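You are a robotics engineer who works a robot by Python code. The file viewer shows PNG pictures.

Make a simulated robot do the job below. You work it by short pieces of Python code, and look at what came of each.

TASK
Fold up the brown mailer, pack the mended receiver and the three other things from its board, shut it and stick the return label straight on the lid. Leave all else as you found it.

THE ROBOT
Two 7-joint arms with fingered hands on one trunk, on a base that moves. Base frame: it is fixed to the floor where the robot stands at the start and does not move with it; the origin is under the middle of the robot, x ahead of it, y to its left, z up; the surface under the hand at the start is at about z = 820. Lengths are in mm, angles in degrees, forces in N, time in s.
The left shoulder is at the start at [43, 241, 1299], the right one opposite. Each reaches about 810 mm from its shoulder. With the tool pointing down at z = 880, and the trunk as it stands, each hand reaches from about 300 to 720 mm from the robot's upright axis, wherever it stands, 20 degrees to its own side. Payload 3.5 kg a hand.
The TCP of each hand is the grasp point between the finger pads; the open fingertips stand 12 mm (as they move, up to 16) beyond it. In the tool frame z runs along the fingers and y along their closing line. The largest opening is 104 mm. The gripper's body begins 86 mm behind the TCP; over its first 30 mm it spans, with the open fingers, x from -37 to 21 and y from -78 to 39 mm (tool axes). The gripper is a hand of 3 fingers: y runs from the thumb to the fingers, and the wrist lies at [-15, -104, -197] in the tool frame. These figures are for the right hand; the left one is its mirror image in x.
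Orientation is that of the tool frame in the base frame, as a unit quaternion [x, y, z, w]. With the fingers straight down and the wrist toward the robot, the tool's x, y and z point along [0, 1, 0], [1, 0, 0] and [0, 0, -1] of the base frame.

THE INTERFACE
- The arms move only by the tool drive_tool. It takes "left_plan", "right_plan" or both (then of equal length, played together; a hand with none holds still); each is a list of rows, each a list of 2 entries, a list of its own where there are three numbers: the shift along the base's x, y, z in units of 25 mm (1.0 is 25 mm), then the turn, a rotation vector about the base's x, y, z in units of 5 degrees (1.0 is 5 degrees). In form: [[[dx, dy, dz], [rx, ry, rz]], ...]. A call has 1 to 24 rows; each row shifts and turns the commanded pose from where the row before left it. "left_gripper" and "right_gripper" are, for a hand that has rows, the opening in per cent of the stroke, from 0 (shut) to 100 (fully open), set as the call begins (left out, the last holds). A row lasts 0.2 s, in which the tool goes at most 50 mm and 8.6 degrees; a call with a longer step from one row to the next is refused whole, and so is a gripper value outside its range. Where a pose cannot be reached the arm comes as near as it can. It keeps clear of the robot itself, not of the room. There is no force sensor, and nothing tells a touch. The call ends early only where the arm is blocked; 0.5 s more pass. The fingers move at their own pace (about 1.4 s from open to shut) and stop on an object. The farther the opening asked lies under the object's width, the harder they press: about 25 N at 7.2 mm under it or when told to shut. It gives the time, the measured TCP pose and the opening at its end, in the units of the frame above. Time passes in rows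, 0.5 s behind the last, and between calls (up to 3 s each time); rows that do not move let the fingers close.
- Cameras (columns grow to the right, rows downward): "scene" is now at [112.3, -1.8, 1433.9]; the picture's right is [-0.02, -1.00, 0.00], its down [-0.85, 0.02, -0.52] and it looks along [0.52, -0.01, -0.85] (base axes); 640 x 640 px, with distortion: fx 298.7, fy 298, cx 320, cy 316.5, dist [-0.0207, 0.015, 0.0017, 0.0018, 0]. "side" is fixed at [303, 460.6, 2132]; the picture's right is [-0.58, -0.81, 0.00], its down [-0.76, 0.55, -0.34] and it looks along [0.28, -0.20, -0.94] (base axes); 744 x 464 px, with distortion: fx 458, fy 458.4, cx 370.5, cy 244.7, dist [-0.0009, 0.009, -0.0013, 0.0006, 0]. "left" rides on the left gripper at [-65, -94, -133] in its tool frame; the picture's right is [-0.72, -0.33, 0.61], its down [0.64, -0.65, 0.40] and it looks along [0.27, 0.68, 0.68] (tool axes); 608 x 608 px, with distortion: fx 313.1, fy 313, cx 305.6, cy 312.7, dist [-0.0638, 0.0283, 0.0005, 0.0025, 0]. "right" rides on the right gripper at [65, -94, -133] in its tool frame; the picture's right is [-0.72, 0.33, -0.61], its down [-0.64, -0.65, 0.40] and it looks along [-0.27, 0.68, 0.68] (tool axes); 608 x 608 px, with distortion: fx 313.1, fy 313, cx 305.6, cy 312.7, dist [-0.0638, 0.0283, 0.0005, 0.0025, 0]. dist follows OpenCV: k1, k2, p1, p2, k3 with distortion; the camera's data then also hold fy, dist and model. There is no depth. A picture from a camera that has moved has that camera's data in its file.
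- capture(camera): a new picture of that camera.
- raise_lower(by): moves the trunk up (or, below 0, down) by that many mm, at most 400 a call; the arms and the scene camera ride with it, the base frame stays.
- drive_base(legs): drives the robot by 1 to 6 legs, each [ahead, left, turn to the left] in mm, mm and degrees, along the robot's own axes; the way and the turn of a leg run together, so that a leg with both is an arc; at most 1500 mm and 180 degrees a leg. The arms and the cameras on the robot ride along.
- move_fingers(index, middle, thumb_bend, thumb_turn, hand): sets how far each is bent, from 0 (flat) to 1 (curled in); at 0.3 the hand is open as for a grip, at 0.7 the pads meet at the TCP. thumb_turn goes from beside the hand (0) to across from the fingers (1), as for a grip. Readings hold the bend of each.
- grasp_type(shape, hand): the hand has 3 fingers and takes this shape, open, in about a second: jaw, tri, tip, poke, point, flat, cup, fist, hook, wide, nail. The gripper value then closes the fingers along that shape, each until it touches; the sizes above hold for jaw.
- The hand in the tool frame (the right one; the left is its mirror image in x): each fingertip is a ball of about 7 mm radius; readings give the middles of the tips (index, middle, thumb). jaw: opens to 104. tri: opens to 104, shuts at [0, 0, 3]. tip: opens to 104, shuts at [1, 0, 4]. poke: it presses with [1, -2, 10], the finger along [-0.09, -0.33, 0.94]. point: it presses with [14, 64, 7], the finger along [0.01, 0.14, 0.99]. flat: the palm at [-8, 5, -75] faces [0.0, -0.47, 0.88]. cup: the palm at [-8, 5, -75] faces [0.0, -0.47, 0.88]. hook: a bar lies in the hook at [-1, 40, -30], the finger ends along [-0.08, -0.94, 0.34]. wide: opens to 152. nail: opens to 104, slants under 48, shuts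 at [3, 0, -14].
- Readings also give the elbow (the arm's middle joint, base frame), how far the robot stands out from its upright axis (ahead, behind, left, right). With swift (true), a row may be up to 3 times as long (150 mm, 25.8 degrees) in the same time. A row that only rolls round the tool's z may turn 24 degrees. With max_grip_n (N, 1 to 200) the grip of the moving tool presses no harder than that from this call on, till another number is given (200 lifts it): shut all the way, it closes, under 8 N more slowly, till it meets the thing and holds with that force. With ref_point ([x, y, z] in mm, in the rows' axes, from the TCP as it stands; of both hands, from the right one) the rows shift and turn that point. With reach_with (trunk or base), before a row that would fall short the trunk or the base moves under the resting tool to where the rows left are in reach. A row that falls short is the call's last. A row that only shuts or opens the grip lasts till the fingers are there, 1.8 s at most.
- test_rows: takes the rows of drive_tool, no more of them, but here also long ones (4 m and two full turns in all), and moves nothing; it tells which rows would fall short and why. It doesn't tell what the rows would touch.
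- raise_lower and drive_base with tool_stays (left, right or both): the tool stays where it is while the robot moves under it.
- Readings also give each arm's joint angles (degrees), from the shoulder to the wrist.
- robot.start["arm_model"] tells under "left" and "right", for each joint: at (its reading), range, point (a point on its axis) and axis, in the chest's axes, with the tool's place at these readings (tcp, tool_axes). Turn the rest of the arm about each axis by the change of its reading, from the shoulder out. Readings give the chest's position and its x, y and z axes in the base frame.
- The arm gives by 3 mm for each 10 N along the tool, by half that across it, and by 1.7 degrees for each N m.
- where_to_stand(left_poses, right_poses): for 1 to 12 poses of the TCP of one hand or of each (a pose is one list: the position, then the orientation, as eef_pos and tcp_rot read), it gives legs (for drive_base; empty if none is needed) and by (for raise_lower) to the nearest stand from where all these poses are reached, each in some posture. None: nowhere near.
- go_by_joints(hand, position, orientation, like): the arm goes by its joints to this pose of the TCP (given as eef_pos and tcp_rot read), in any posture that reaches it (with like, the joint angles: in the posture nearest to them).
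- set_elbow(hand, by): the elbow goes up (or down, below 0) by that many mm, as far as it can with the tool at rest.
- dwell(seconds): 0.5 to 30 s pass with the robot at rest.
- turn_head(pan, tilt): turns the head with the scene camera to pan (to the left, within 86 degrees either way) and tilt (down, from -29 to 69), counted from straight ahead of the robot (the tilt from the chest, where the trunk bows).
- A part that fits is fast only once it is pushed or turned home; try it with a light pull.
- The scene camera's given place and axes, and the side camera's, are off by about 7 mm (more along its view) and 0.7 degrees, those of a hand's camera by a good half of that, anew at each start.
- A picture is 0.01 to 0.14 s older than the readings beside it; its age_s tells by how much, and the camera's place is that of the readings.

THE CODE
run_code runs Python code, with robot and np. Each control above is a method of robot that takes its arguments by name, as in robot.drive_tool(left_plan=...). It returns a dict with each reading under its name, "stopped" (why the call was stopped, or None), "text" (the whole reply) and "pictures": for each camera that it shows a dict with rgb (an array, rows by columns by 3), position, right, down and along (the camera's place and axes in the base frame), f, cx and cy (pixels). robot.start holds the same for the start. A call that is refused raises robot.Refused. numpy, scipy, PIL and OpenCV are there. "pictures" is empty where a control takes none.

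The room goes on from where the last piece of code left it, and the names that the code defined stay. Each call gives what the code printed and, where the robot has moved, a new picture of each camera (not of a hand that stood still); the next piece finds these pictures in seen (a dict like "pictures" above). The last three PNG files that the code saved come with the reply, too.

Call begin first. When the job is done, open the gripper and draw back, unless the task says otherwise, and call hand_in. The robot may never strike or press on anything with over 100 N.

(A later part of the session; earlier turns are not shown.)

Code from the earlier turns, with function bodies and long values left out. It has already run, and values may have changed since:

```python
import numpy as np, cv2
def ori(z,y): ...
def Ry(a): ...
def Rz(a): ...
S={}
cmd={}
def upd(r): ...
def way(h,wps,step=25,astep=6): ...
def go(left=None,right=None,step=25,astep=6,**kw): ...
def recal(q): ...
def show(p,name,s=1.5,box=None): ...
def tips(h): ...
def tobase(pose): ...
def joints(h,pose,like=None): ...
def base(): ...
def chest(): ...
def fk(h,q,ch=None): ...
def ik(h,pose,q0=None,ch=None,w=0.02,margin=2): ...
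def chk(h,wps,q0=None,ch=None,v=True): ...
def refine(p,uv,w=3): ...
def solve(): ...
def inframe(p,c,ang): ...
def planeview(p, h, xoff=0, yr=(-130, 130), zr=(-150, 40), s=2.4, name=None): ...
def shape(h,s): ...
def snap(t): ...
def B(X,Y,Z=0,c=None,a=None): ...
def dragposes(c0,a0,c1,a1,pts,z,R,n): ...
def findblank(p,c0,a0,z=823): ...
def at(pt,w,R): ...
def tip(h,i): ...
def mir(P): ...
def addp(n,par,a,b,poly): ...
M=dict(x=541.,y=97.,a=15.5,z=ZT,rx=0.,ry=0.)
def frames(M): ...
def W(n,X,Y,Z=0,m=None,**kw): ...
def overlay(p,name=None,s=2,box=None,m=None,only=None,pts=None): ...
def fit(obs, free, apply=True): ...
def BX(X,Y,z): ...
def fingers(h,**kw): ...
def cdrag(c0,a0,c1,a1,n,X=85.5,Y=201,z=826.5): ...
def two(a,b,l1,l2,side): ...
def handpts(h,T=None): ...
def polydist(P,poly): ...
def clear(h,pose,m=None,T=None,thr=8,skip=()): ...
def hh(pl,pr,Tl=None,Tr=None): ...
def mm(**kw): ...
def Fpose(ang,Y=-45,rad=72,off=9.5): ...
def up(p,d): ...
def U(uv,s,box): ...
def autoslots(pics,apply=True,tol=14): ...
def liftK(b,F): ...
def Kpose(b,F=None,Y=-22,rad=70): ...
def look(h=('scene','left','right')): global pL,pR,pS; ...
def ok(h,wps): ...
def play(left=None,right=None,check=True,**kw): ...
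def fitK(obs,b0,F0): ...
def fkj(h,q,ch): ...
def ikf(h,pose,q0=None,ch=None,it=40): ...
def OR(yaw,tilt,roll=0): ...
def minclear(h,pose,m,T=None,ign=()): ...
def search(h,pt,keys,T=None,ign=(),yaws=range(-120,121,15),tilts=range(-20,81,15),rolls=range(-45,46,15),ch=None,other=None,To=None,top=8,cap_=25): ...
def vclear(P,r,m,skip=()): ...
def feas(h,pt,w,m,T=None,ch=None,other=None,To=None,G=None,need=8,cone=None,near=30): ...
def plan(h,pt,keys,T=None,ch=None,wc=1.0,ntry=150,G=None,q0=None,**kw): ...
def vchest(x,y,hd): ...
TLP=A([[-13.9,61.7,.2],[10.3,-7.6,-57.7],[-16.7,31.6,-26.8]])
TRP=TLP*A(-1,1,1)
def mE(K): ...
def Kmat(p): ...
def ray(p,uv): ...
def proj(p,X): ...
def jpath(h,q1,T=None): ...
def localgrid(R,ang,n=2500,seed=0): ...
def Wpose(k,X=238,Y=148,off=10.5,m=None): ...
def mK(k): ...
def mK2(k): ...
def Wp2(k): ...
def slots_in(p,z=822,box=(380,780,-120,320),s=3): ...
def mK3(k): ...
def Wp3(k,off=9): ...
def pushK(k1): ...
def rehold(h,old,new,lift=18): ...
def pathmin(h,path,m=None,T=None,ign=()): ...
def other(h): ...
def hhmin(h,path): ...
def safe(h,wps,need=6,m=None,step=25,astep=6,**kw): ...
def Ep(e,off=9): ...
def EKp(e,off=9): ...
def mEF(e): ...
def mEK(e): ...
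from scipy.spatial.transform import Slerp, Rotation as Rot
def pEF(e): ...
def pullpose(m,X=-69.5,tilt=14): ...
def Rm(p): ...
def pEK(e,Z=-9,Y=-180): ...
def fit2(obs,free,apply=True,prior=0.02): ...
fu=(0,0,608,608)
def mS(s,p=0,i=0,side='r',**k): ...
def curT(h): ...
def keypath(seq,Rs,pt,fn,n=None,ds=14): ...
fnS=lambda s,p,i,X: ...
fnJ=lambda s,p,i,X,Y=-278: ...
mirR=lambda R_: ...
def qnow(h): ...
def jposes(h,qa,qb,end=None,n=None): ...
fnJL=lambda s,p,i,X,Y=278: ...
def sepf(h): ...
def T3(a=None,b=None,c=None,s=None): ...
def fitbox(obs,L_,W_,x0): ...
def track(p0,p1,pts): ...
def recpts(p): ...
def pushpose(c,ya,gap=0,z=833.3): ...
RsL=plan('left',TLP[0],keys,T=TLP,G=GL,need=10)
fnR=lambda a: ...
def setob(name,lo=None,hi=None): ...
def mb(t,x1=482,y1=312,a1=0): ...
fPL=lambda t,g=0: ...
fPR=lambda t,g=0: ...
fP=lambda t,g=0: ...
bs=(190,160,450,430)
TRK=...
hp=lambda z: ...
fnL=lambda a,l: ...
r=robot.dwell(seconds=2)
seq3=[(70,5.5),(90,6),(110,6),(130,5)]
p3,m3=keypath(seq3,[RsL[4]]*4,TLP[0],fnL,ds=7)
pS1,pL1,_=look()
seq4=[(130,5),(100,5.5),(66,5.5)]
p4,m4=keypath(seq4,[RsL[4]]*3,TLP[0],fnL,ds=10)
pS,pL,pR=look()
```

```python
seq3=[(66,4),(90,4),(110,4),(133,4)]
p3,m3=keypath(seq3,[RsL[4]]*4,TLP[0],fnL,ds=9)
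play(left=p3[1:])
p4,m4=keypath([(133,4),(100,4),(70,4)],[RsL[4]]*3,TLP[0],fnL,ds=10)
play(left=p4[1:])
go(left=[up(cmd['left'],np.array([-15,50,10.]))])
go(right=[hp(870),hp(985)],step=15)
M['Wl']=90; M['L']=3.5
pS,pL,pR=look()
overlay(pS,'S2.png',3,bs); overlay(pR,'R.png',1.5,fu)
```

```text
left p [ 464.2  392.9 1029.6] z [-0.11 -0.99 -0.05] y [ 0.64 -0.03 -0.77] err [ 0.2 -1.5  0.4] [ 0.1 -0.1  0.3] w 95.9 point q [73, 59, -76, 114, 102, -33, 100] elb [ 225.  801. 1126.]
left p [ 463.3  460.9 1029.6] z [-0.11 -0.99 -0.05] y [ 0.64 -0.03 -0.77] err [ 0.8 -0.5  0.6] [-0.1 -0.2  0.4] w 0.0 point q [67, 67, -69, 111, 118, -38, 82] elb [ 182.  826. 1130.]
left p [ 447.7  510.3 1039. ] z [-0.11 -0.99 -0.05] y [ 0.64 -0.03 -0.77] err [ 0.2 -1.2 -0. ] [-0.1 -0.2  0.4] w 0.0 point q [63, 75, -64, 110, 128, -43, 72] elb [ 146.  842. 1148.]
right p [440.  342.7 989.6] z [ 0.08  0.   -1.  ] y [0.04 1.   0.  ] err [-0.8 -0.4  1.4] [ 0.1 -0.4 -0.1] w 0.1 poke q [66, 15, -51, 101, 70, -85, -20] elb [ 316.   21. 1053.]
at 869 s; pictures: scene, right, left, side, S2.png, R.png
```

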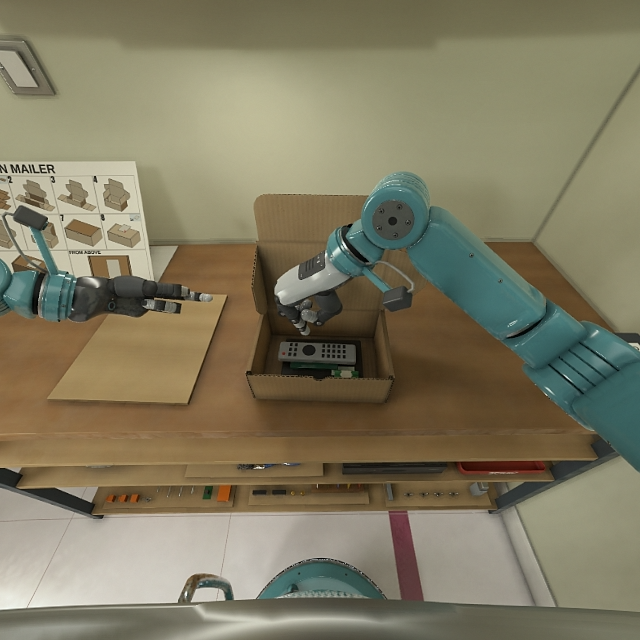

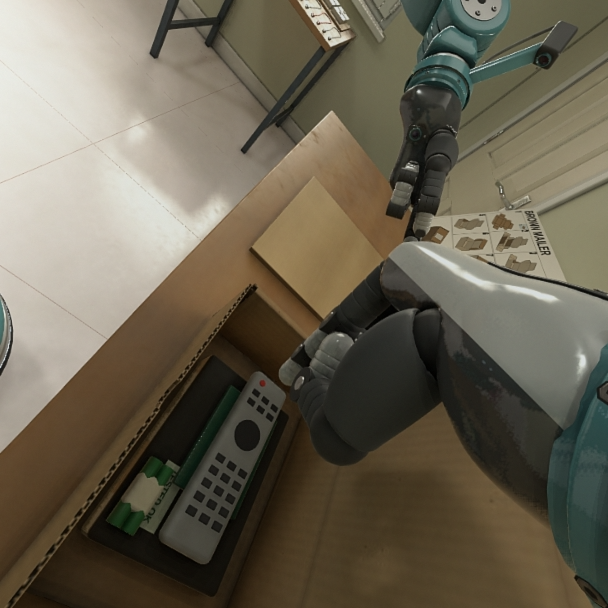

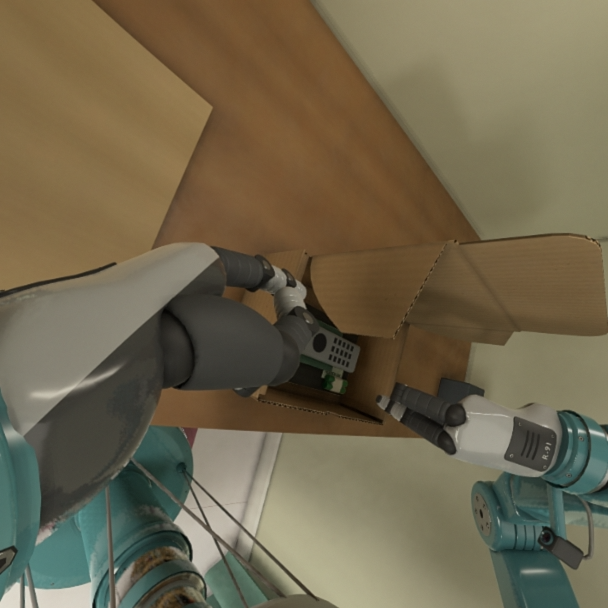

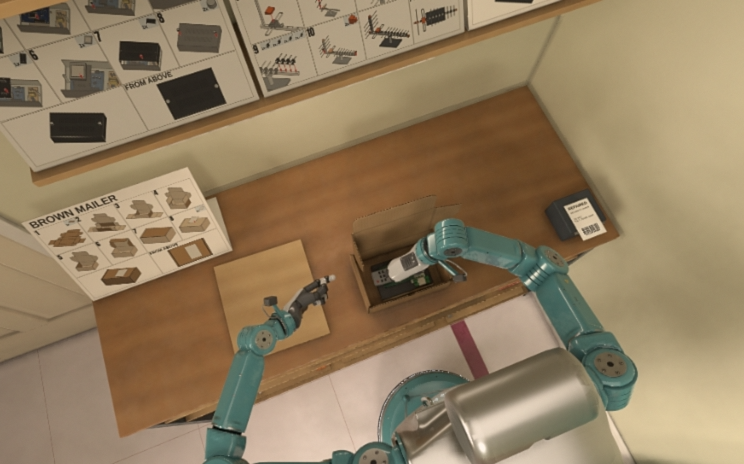

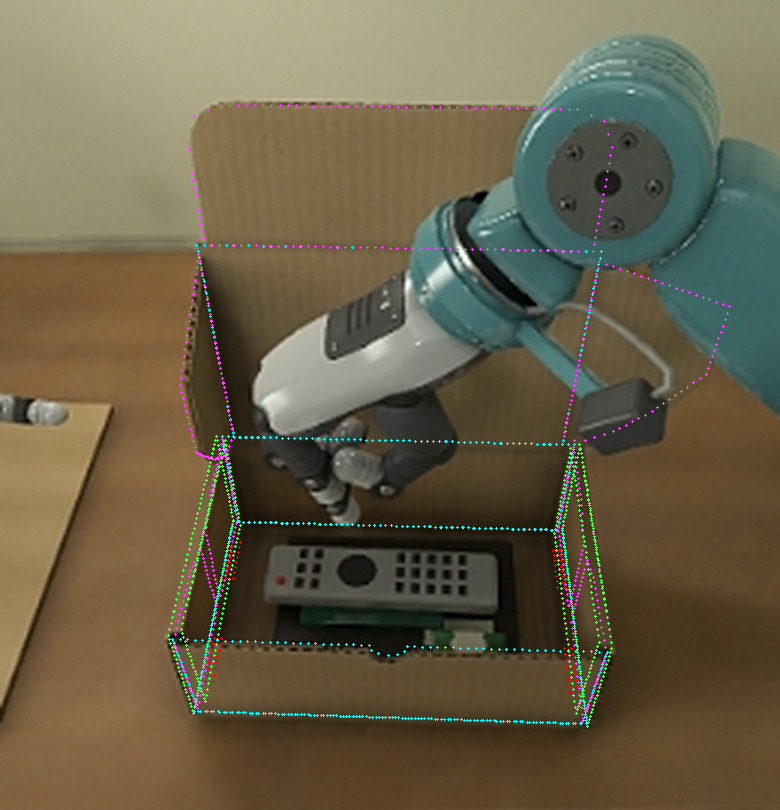

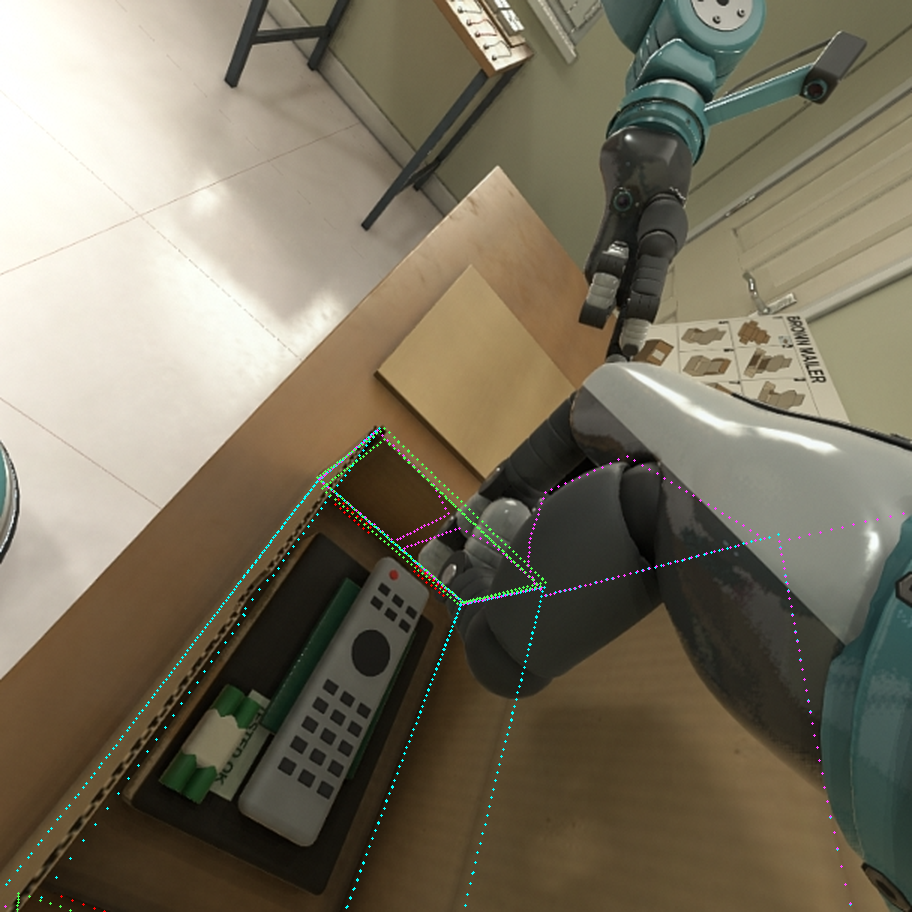

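```python
M['Wl']=91
TLK=TRK*np.array([-1,1,1])
for yaw in (0,10,20,30):
  for tl in (0,4,8):
    R_=Ry(-tl)*Rz(yaw-2)*ori([0,0,-1],[0,-1,0])
    p_=at(TLK[0],np.array([439,330,861.]),R_)
    c=clear('left',p_,mm(L=13),TLK,thr=22)
    print(yaw,tl,{k:v for k,v in c.items() if not k.startswith('vcard')})
fnR=lambda a,l:(W('Wr',250,-175,-9,m=mm(Wr=a,L=l)),mm(Wr=max(a,0),L=l))
RsRw=[Rz(-3)*mirR(R) for R in RsL]
print(fnR(-14,3.5)[0])
```

```text
0 0 {'F:indexP': 20, 'F:index': 20, 'F:thumbB': 21, 'F:thumbP': 19, 'F:thumb': 19, 'Wl:flange': -13, 'Wl:wrist': -4, 'remote:index': 18, 'remote:middleP': 10, 'remote:middle': 10, 'batt:index': 18, 'batt:middleP': 18, 'batt:middle': 18}
0 4 {'F:indexP': 16, 'F:index': 18, 'F:thumbB': 17, 'F:thumbP': 16, 'F:thumb': 16, 'Wl:flange': -6, 'Wl:wrist': 4, 'remote:index': 18, 'remote:middleP': 13, 'remote:middle': 13, 'batt:index': 18, 'batt:middleP': 18, 'batt:middle': 18}
0 8 {'F:indexP': 12, 'F:index': 15, 'F:thumbB': 13, 'F:thumbP': 13, 'F:thumb': 14, 'Wl:flange': 3, 'Wl:wrist': 11, 'remote:index': 18, 'remote:middleP': 15, 'remote:middle': 15, 'batt:index': 18, 'batt:middleP': 19, 'batt:middle': 19}
10 0 {'F:thumbB': 17, 'F:thumbP': 13, 'F:thumb': 13, 'Wl:flange': -6, 'Wl:wrist': 6, 'remote:index': 18, 'remote:middleP': 7, 'remote:middle': 7, 'batt:index': 18, 'batt:middleP': 18, 'batt:middle': 18}
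10 4 {'F:indexP': 20, 'F:index': 21, 'F:thumbB': 13, 'F:thumbP': 10, 'F:thumb': 10, 'Wl:flange': 3, 'Wl:wrist': 13, 'remote:index': 18, 'remote:middleP': 9, 'remote:middle': 9, 'batt:index': 18, 'batt:middleP': 19, 'batt:middle': 19}
10 8 {'F:indexP': 16, 'F:index': 18, 'F:thumbB': 8, 'F:thumbP': 7, 'F:thumb': 8, 'Wl:flange': 13, 'remote:index': 18, 'remote:middleP': 11, 'remote:middle': 11, 'batt:index': 18, 'batt:middleP': 20, 'batt:middle': 20}
20 0 {'F:thumbB': 13, 'F:thumbP': 7, 'F:thumb': 7, 'Wl:flange': 6, 'Wl:wrist': 17, 'remote:indexP': 20, 'remote:index': 16, 'remote:middleP': 5, 'remote:middle': 5, 'batt:index': 18, 'batt:middleP': 20, 'batt:middle': 20}
20 4 {'F:thumbB': 9, 'F:thumbP': 5, 'F:thumb': 5, 'Wl:flange': 15, 'remote:index': 17, 'remote:middleP': 7, 'remote:middle': 7, 'batt:index': 18, 'batt:middleP': 20, 'batt:middle': 20}
20 8 {'F:indexP': 20, 'F:index': 22, 'F:thumbB': 5, 'F:thumbP': 2, 'F:thumb': 2, 'remote:index': 18, 'remote:middleP': 9, 'remote:middle': 9, 'batt:index': 18, 'batt:middleP': 21, 'batt:middle': 21}
30 0 {'F:thumbB': 9, 'F:thumbP': 2, 'F:thumb': 2, 'Wl:flange': 19, 'remote:indexP': 17, 'remote:index': 14, 'remote:middleP': 5, 'remote:middle': 5, 'batt:index': 18}
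30 4 {'F:thumbB': 5, 'F:thumbP': 0, 'F:thumb': 0, 'remote:indexP': 20, 'remote:index': 15, 'remote:middleP': 6, 'remote:middle': 6, 'batt:index': 18}
30 8 {'F:thumbB': 2, 'F:thumbP': -3, 'F:thumb': -3, 'remote:indexP': 22, 'remote:index': 17, 'remote:middleP': 8, 'remote:middle': 8, 'batt:index': 18}
[581.81053453 141.74701676 993.75960513]
at 869 s; pictures: none, as the robot has not moved
```

```python
w0=[(np.array([425,110,1005.]),cmd['right'][1])]
print(ok('right',w0),pathmin('right',way('right',w0),T=TRK))
go(right=w0)
shape('right','point')
seqR=[(-14,3.5),(0,3.5),(30,9),(60,11),(90,9),(110,6),(133,4)]
RsR7=[RsRw[0],RsRw[1],RsRw[2],RsRw[3],RsRw[4],RsRw[4],RsRw[4]]
pathR,msR=keypath(seqR,RsR7,TRP[0],fnR,ds=9)
wA=at(TRP[0],np.array([465,85,1020.]),RsRw[4])
wB=at(TRP[0],np.array([535,70,1005.]),RsRw[2])
wC=at(TRP[0],fnR(-14,3.5)[0]+np.array([0,-45,3.]),RsRw[0])
wr_=[wA,wB,wC,pathR[0]]
o=ok('right',wr_); pm=pathmin('right',way('right',wr_),T=TRP); print(o,pm)
chk('right',wr_);
```

```text
True (40, '')
right p [ 425.4  110.5 1005.7] z [ 0.08  0.   -1.  ] y [0.04 1.   0.01] err [0.4 0.5 0.7] [ 0.2 -0.5 -0. ] w 0.1 poke q [54, 49, -30, 112, 94, -90, -40] elb [ 221. -140. 1069.]
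point [[14.1, 66.8, -2.1], [-8.7, -7.8, -51.5], [17.9, 32.9, -26.3]] [0.25, 0.96, 0.99, 0.65] 0.1
True (14, 'Wr:middleP')
right [ 415.   83. 1059.] ep 0 er 0 [42, 86, -42, 116, 134, -44, 69] elb [  93. -222. 1170.] wr [ 350. -115. 1140.]
right [ 501.   56. 1056.] ep 0 er 0 [67, 56, -51, 69, 131, -86, 72] elb [ 222. -161. 1113.] wr [ 501. -156. 1128.]
right [ 548.   82. 1048.] ep 0 er 0 [73, 45, -54, 55, 127, -89, 69] elb [ 268. -120. 1113.] wr [ 548. -129. 1120.]
right [ 548.  127. 1045.] ep 0 er 0 [72, 44, -55, 62, 126, -82, 74] elb [ 270. -115. 1105.] wr [ 548.  -84. 1117.]
at 873 s; pictures: scene, right, side
```

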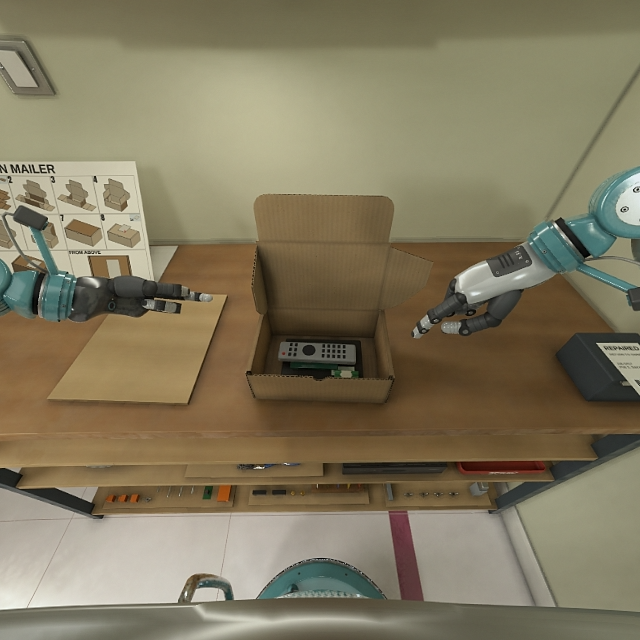

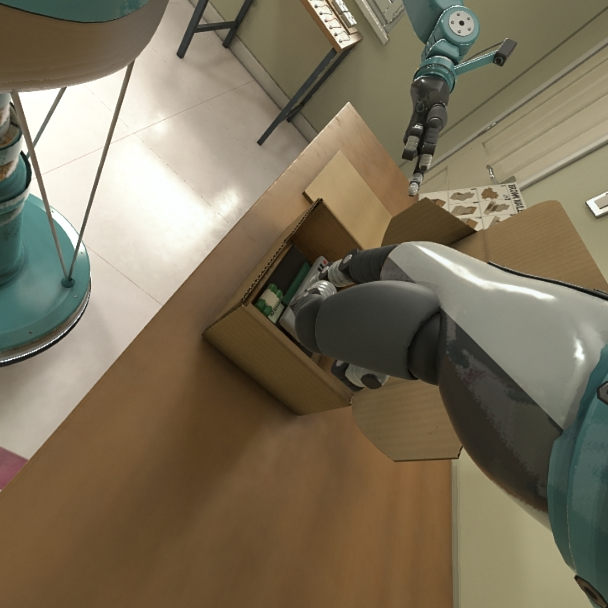

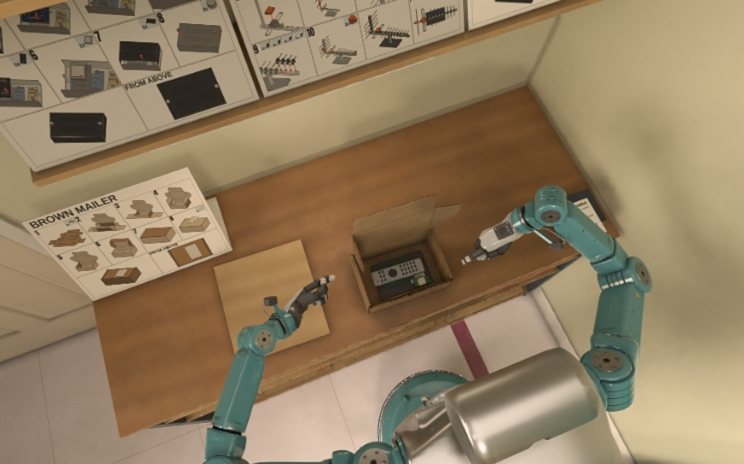

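```python
go(right=wr_,step=25,astep=7)
RhL=Ry(-6)*Rz(8)*ori([0,0,-1],[0,-1,0])
hpl=lambda z:at(TLK[0],np.array([440,330,z]),RhL)
wl=[(np.array([400,480,1010.]),RhL)]
o=ok('left',wl); pm=pathmin('left',way('left',wl),T=TLP); print(o,pm)
chk('left',wl+[hpl(985),hpl(861)])
if o is True and pm[0]>15:
    go(left=wl,astep=7)
    shape('left','poke'); r=robot.dwell(seconds=2); upd(r)
    print(curT('left'))
    wl=[up(hpl(975),np.array([-25,40,0.])),hpl(960),hpl(868)]
    print(ok('left',wl),pathmin('left',way('left',wl),T=curT('left')))
```

```text
right p [ 549.1  127.  1042.6] z [-0.26  0.96  0.09] y [ 0.35  0.18 -0.92] err [ 1.2 -0.5 -2.6] [-0.2 -0.   0.4] w 0.1 point q [64, 38, -37, 61, 112, -90, 77] elb [ 274.  -95. 1079.]
True (24, 'Wl:index')
left [ 400.  480. 1010.] ep 0 er 0 [79, 61, -65, 123, 97, -65, -25] elb [ 219.  808. 1151.] wr [ 380.  585. 1206.]
left [441. 332. 988.] ep 0 er 0 [82, 32, -73, 108, 81, -64, -10] elb [ 318.  692. 1131.] wr [ 421.  438. 1185.]
left [441. 332. 864.] ep 0 er 0 [70, 31, -80, 102, 70, -52, -16] elb [ 298.  689. 1072.] wr [ 421.  438. 1061.]
left p [ 399.   477.9 1009.9] z [ 0.11 -0.   -0.99] y [ 0.14 -0.99  0.02] err [-1.  -2.1 -0.1] [-0.1 -0.2  0. ] w 0.0 point q [74, 60, -60, 124, 94, -67, -24] elb [ 219.  806. 1138.]
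poke [[-2.1, 1.2, 3.3], [9.5, -3.3, -43.8], [-14.2, 4.4, -37.3]] [0.71, 0.91, 1.0, 0.88] 0.0
[[ -2.1   1.2   3.3]
 [  8.5  -3.4 -47.3]
 [ -5.7  -3.1 -41.4]]
True (10, 'vcard:index')
at 888 s; pictures: scene, right, left, side
```

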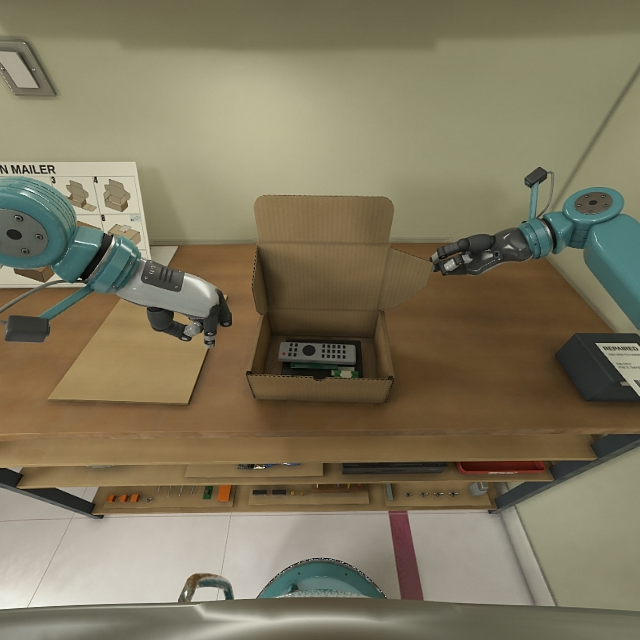

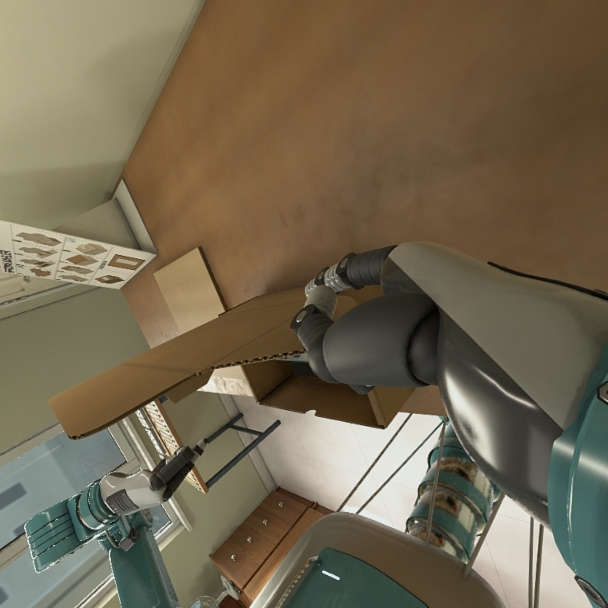

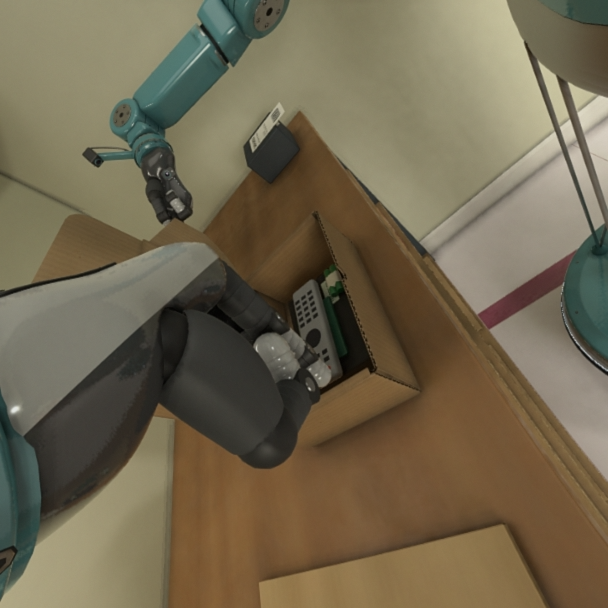

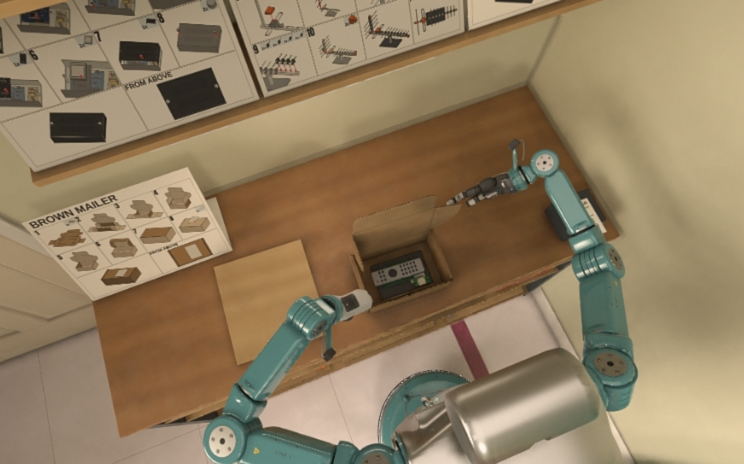

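```python
go(left=wl,step=15)
for z in (863,859,856):
    go(left=[hpl(z)],step=3); r=robot.dwell(seconds=0.5); upd(r)
    print(z, np.round(tips('left')[0],1), np.round(curT('left')[0],1), np.round(S['left'][0]-cmd['left'][0],1))
pS,pL,pR=look(); overlay(pR,'R.png',1.5,fu); overlay(pS,'S2.png',3,bs)
```

```text
left p [440.6 330.6 871.2] z [ 0.1  -0.   -0.99] y [ 0.14 -0.99  0.01] err [-0.8 -1.4 -0.1] [-0.   0.2  0. ] w 0.0 poke q [66, 30, -74, 103, 68, -56, -17] elb [ 293.  688. 1058.]
left p [440.6 330.8 866.4] z [ 0.1  -0.   -0.99] y [ 0.14 -0.99  0.02] err [-0.8 -1.2  0.1] [-0.2  0.1  0. ] w 0.0 poke q [66, 30, -76, 103, 68, -55, -17] elb [ 292.  688. 1059.]
863 [438.9 329.4 862.9] [-2.1  1.2  3.3] [-0.9 -1.1  0.1]
left p [439.9 331.5 863.9] z [ 0.1  -0.   -0.99] y [ 0.14 -0.99  0.02] err [-1.4 -0.6  1.6] [-0.2  0.1  0. ] w 0.0 poke q [66, 30, -76, 103, 68, -55, -17] elb [ 293.  688. 1058.]
859 [438.  329.5 861.2] [-2.1  1.7  2.4] [-1.8 -0.5  1.5]
left p [440.6 330.3 864.6] z [ 0.11 -0.   -0.99] y [ 0.14 -0.99  0.02] err [-0.7 -1.7  5.3] [-0.2 -0.2  0. ] w 0.0 poke q [66, 30, -76, 102, 68, -55, -17] elb [ 291.  686. 1057.]
856 [438.7 330.4 861.5] [-2.2 -0.4  2.8] [-0.7 -1.7  5.2]
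at 896 s; pictures: scene, left, side, R.png, S2.png
```

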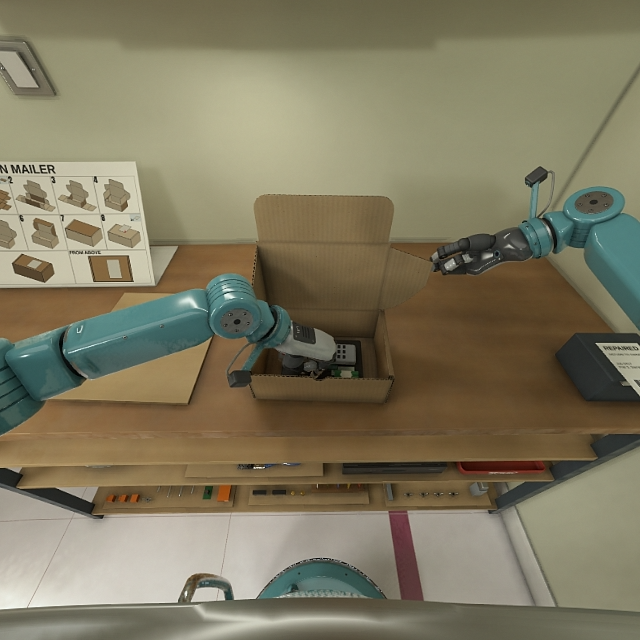

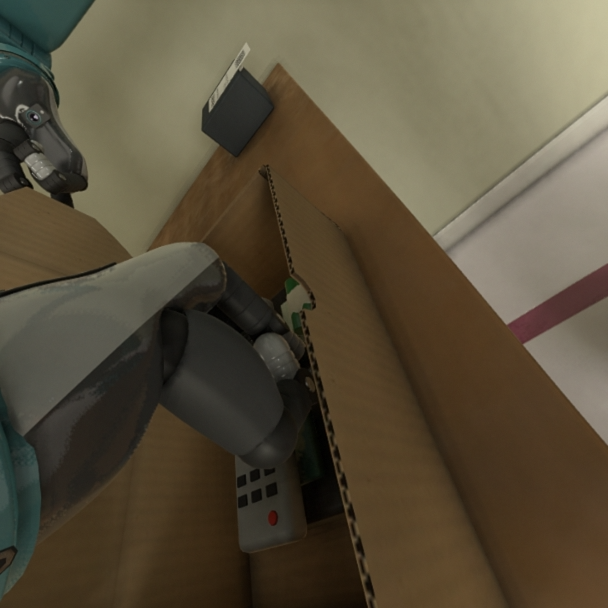

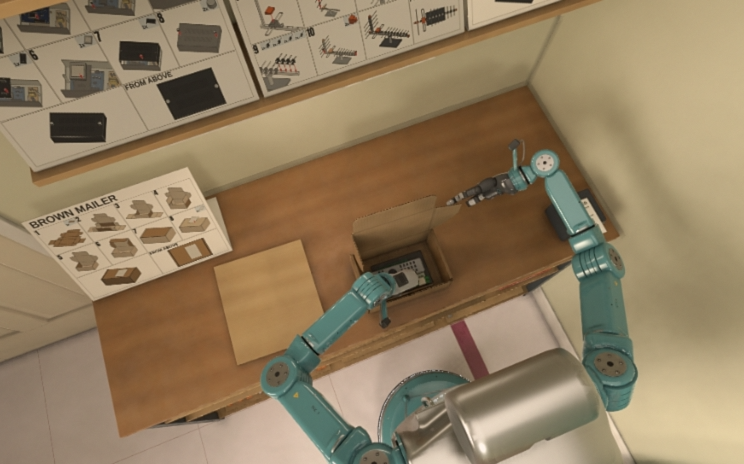

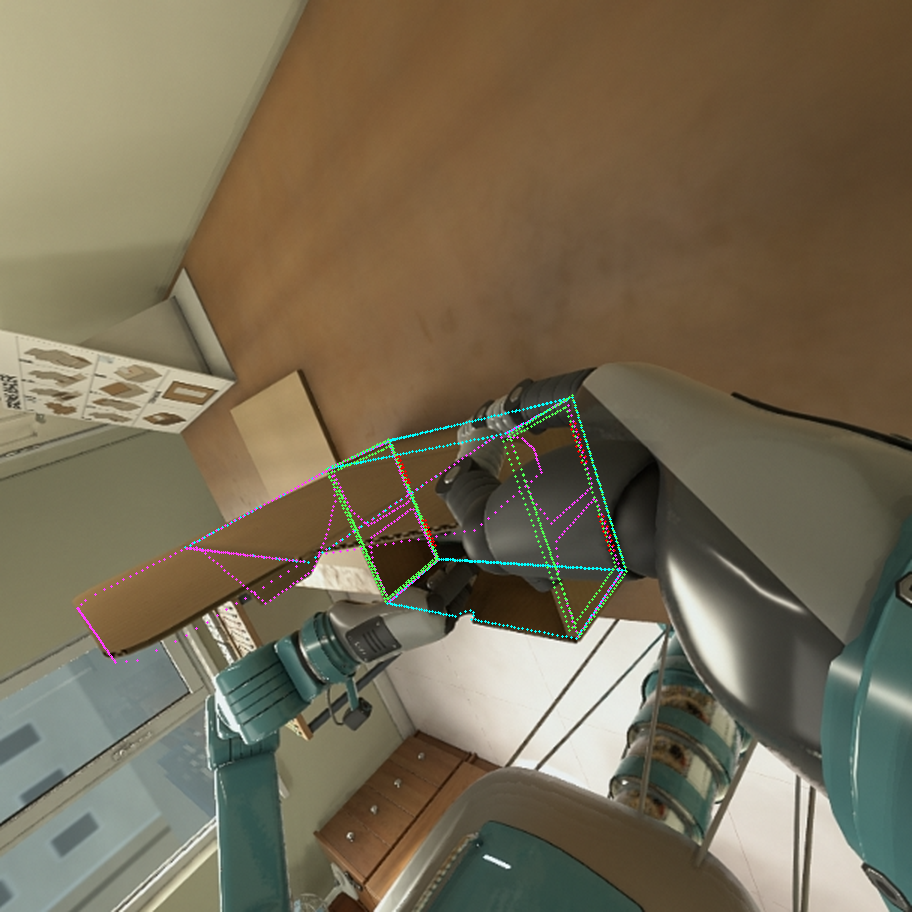

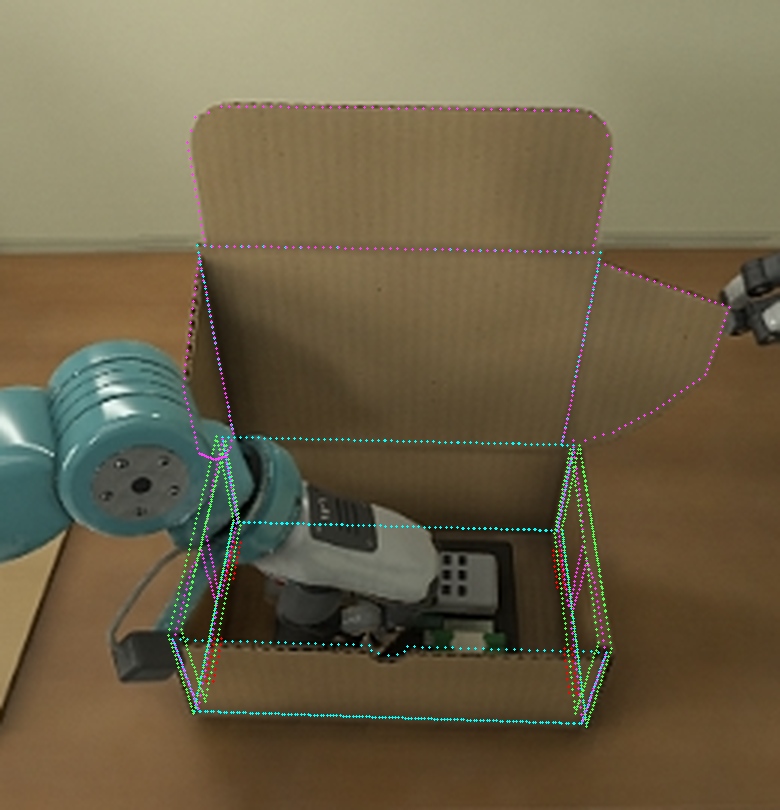

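```python
go(left=[hpl(854.5)],step=3)
angs=np.array([m['Wr'] for m in msR]); print(np.round(angs))
print([hh(cmd['left'],p,TLK,TRP)[0] for p in pathR[::3]])
i60=int(np.argmin(np.abs(angs-60)))
play(right=pathR[1:i60+1])
M.update(msR[i60])
pS,pL,pR=look(); overlay(pR,'R.png',1.5,fu); overlay(pS,'S2.png',3,bs)
```

```text
left p [440.8 330.2 864.4] z [ 0.11 -0.01 -0.99] y [ 0.14 -0.99  0.02] err [-0.6 -1.9  6.6] [-0.5 -0.   0.1] w 0.0 poke q [66, 30, -76, 102, 68, -55, -17] elb [ 295.  686. 1055.]
[  0.   0.   0.   6.  12.  18.  24.  30.  38.  45.  52.  60.  68.  75.  82.  90.  97. 103. 110. 118. 125. 133.]
[199, 188, 172, 152, 128, 106, 91, 82]
right p [ 459.8  150.6 1031.5] z [-0.3   0.95  0.  ] y [ 0.43  0.13 -0.89] err [-0.2 -2.1 -1.2] [-0.1 -0.3 -0. ] w 96.0 point q [49, 51, -34, 94, 113, -77, 86] elb [ 206. -148. 1058.]
at 899 s; pictures: scene, right, side, R.png, S2.png
```

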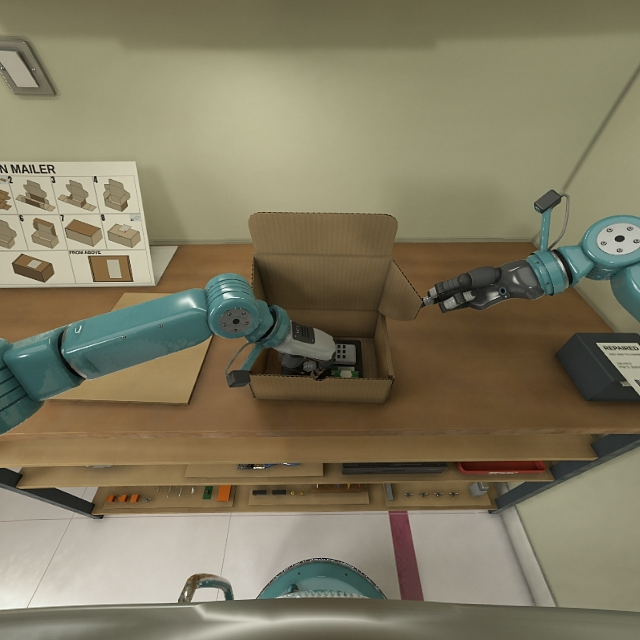

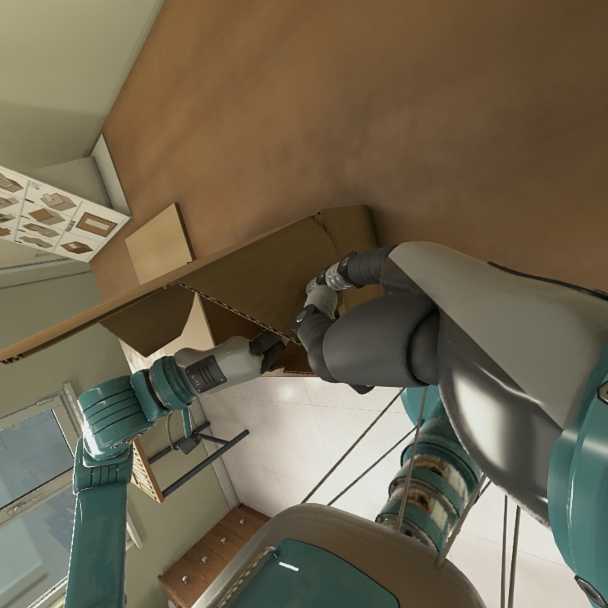

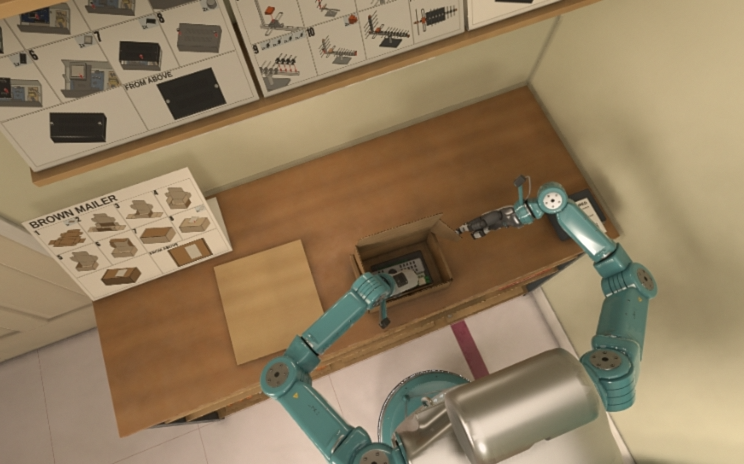

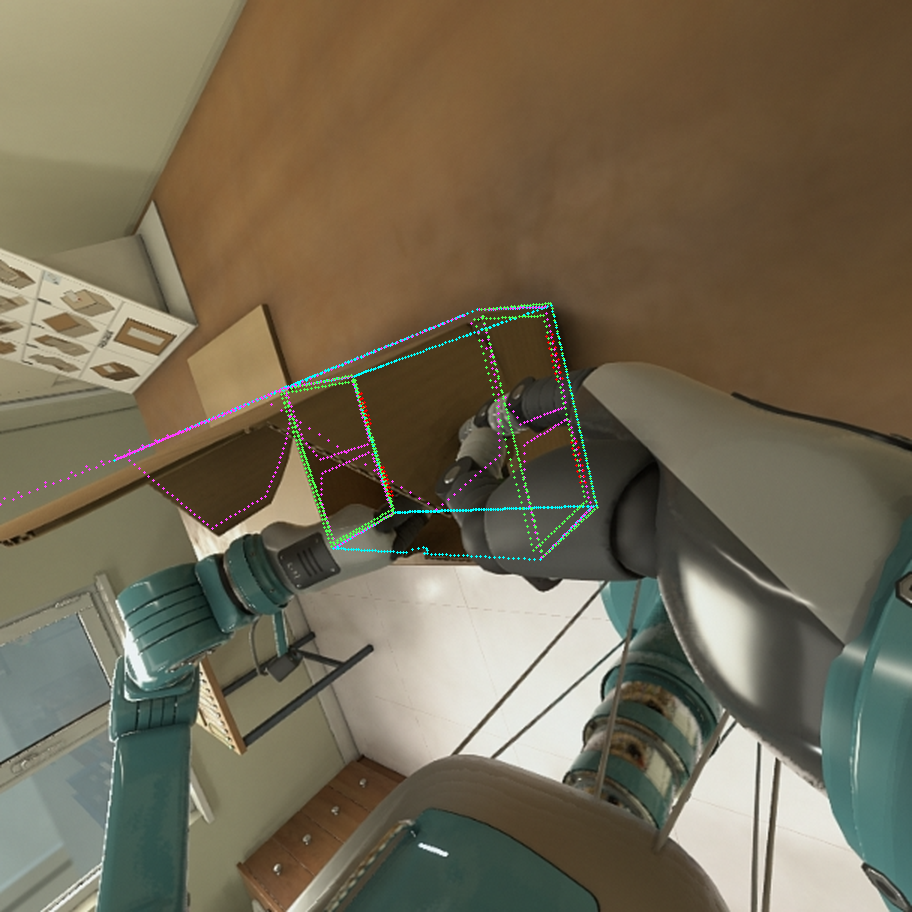

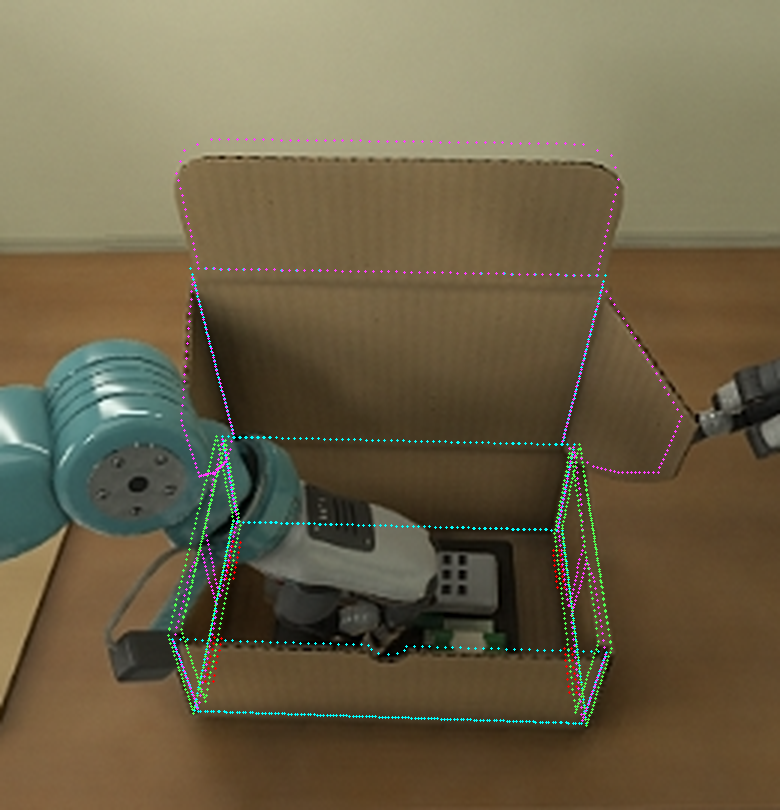

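```python
seq5=[(60,11),(75,12),(90,11),(110,8),(134,5)]
R75=Slerp([0,1],Rot.concatenate([RsRw[3],RsRw[4]]))(0.5)
p5,m5=keypath(seq5,[RsRw[3],R75,RsRw[4],RsRw[4],RsRw[4]],TRP[0],fnR,ds=8)
play(right=p5[1:])
M.update(m5[-1])
pS1,_,pR1=look(); overlay(pS1,'S1.png',3,bs)
p4,m4=keypath([(134,5),(100,5),(68,5)],[RsRw[4]]*3,TRP[0],fnR,ds=10)
play(right=p4[1:])
M['Wr']=90
pS,pL,pR=look(); overlay(pR,'R.png',1.5,fu); overlay(pS,'S2.png',3,bs)
```

```text
right p [ 458.5  238.7 1028.1] z [-0.07  1.   -0.06] y [ 0.64 -0.   -0.77] err [ 1.1 -1.4 -0.1] [-0.2  0.3 -0.1] w 96.0 point q [43, 49, -38, 117, 84, -53, 108] elb [ 195. -141. 1035.]
right p [ 451.8  169.6 1028.9] z [-0.07  1.   -0.05] y [ 0.64  0.   -0.77] err [ 0.7 -1.   0.9] [-0.1  0.1  0.2] w 0.0 point q [36, 59, -30, 115, 99, -52, 94] elb [ 157. -174. 1057.]
at 905 s; pictures: scene, right, side, S1.png, R.png, S2.png
```

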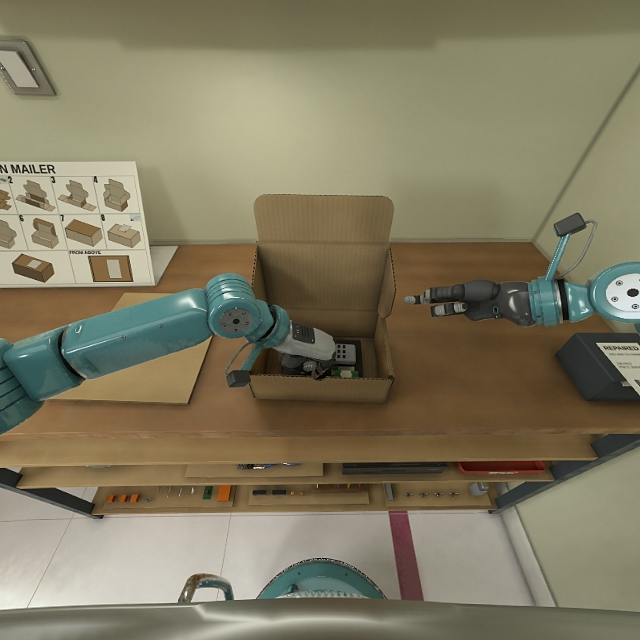

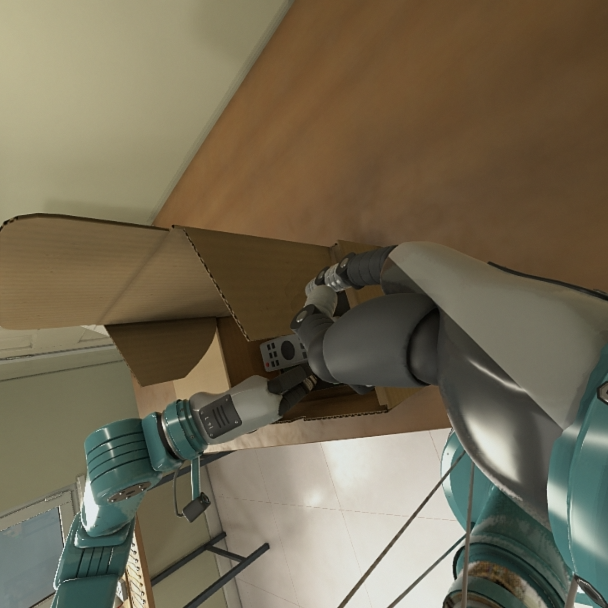

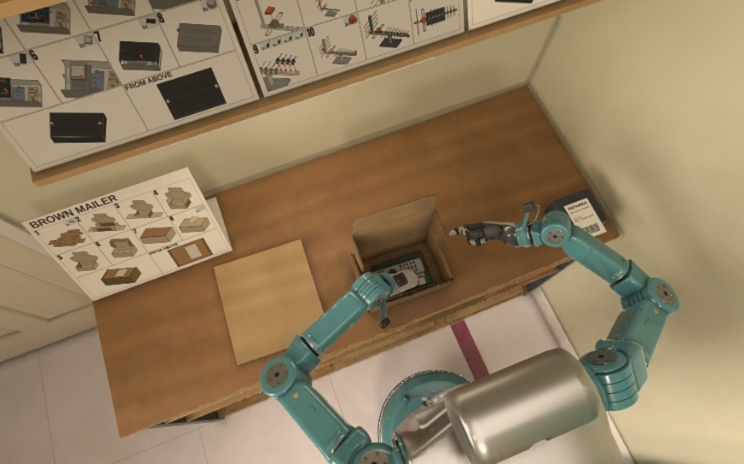

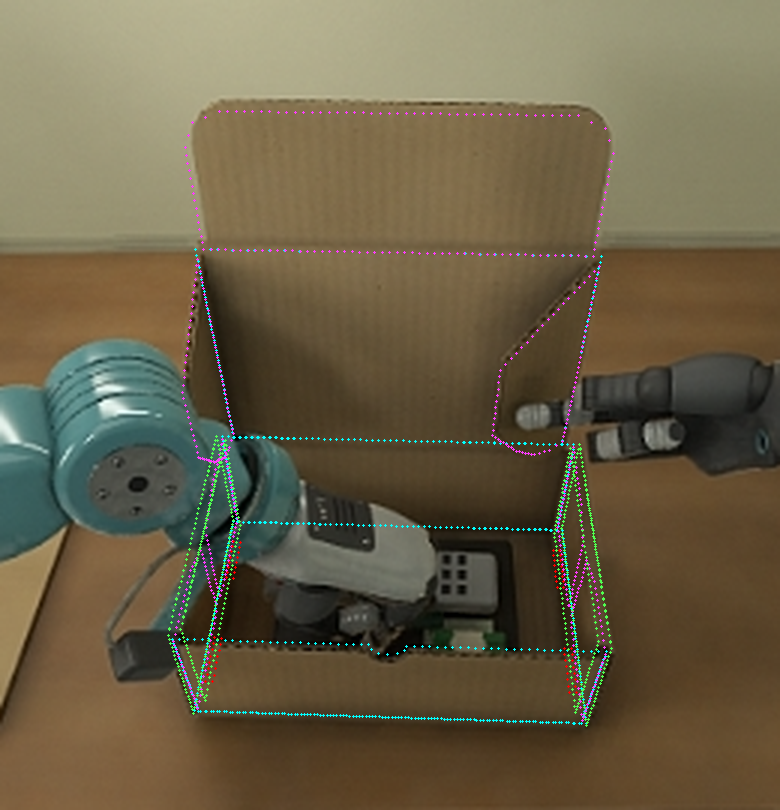

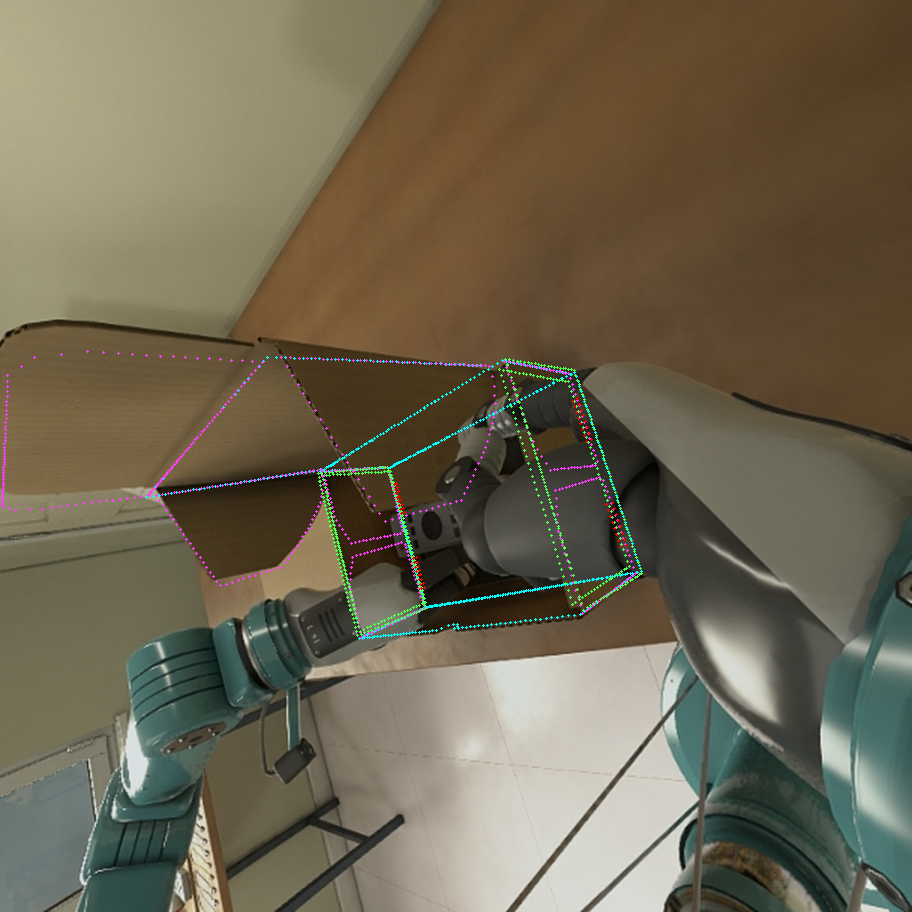

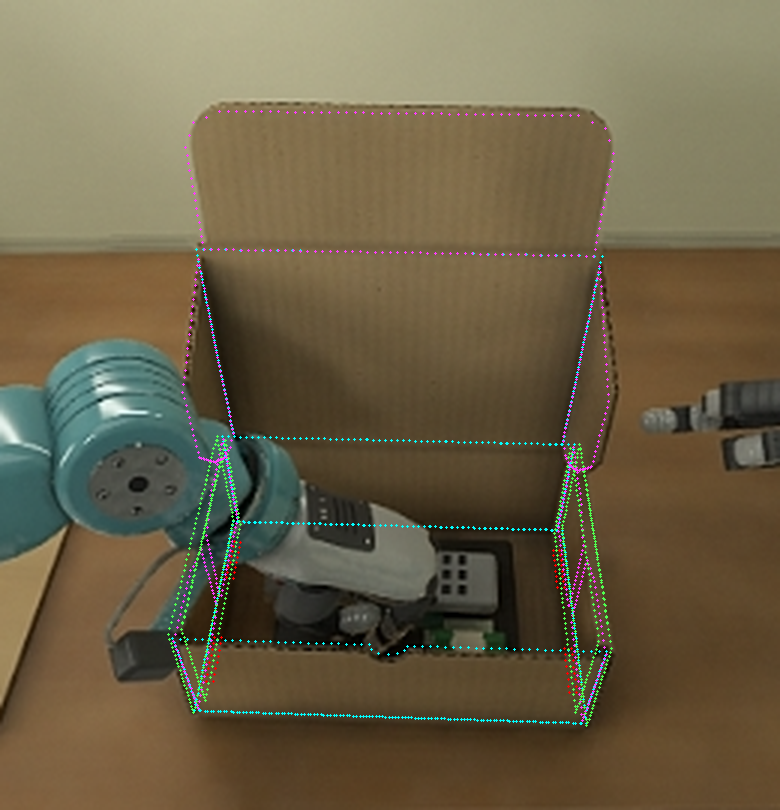

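```python
p3,m3=keypath([(68,5),(90,4),(110,4),(136,3)],[RsRw[4]]*4,TRP[0],fnR,ds=9)
play(right=p3[1:])
p4,m4=keypath([(136,3),(100,3),(68,3)],[RsRw[4]]*3,TRP[0],fnR,ds=10)
play(right=p4[1:])
go(right=[up(cmd['right'],np.array([-10,-30,10.]))])
M['Wr']=90; M['L']=3
pS,pL,pR=look(); overlay(pR,'R.png',1.5,fu); overlay(pS,'S2.png',3,bs)
```

```text
right p [ 462.   239.7 1030.2] z [-0.07  1.   -0.06] y [ 0.64  0.   -0.77] err [ 0.4 -2.1  0. ] [-0.3  0.3  0.1] w 0.0 point q [44, 49, -39, 116, 84, -52, 108] elb [ 196. -137. 1038.]
right p [ 453.7  168.3 1031.5] z [-0.07  1.   -0.06] y [ 0.64  0.   -0.77] err [-0.2 -2.1  1.4] [-0.2  0.   0.2] w 0.0 point q [37, 59, -30, 114, 100, -52, 94] elb [ 152. -170. 1059.]
right p [ 443.2  141.2 1040.8] z [-0.07  1.   -0.06] y [ 0.64  0.   -0.77] err [-0.8  0.7  0.7] [-0.3  0.1  0.2] w 0.0 point q [33, 64, -26, 115, 107, -53, 89] elb [ 137. -188. 1080.]
at 910 s; pictures: scene, right, left, side, R.png, S2.png
```

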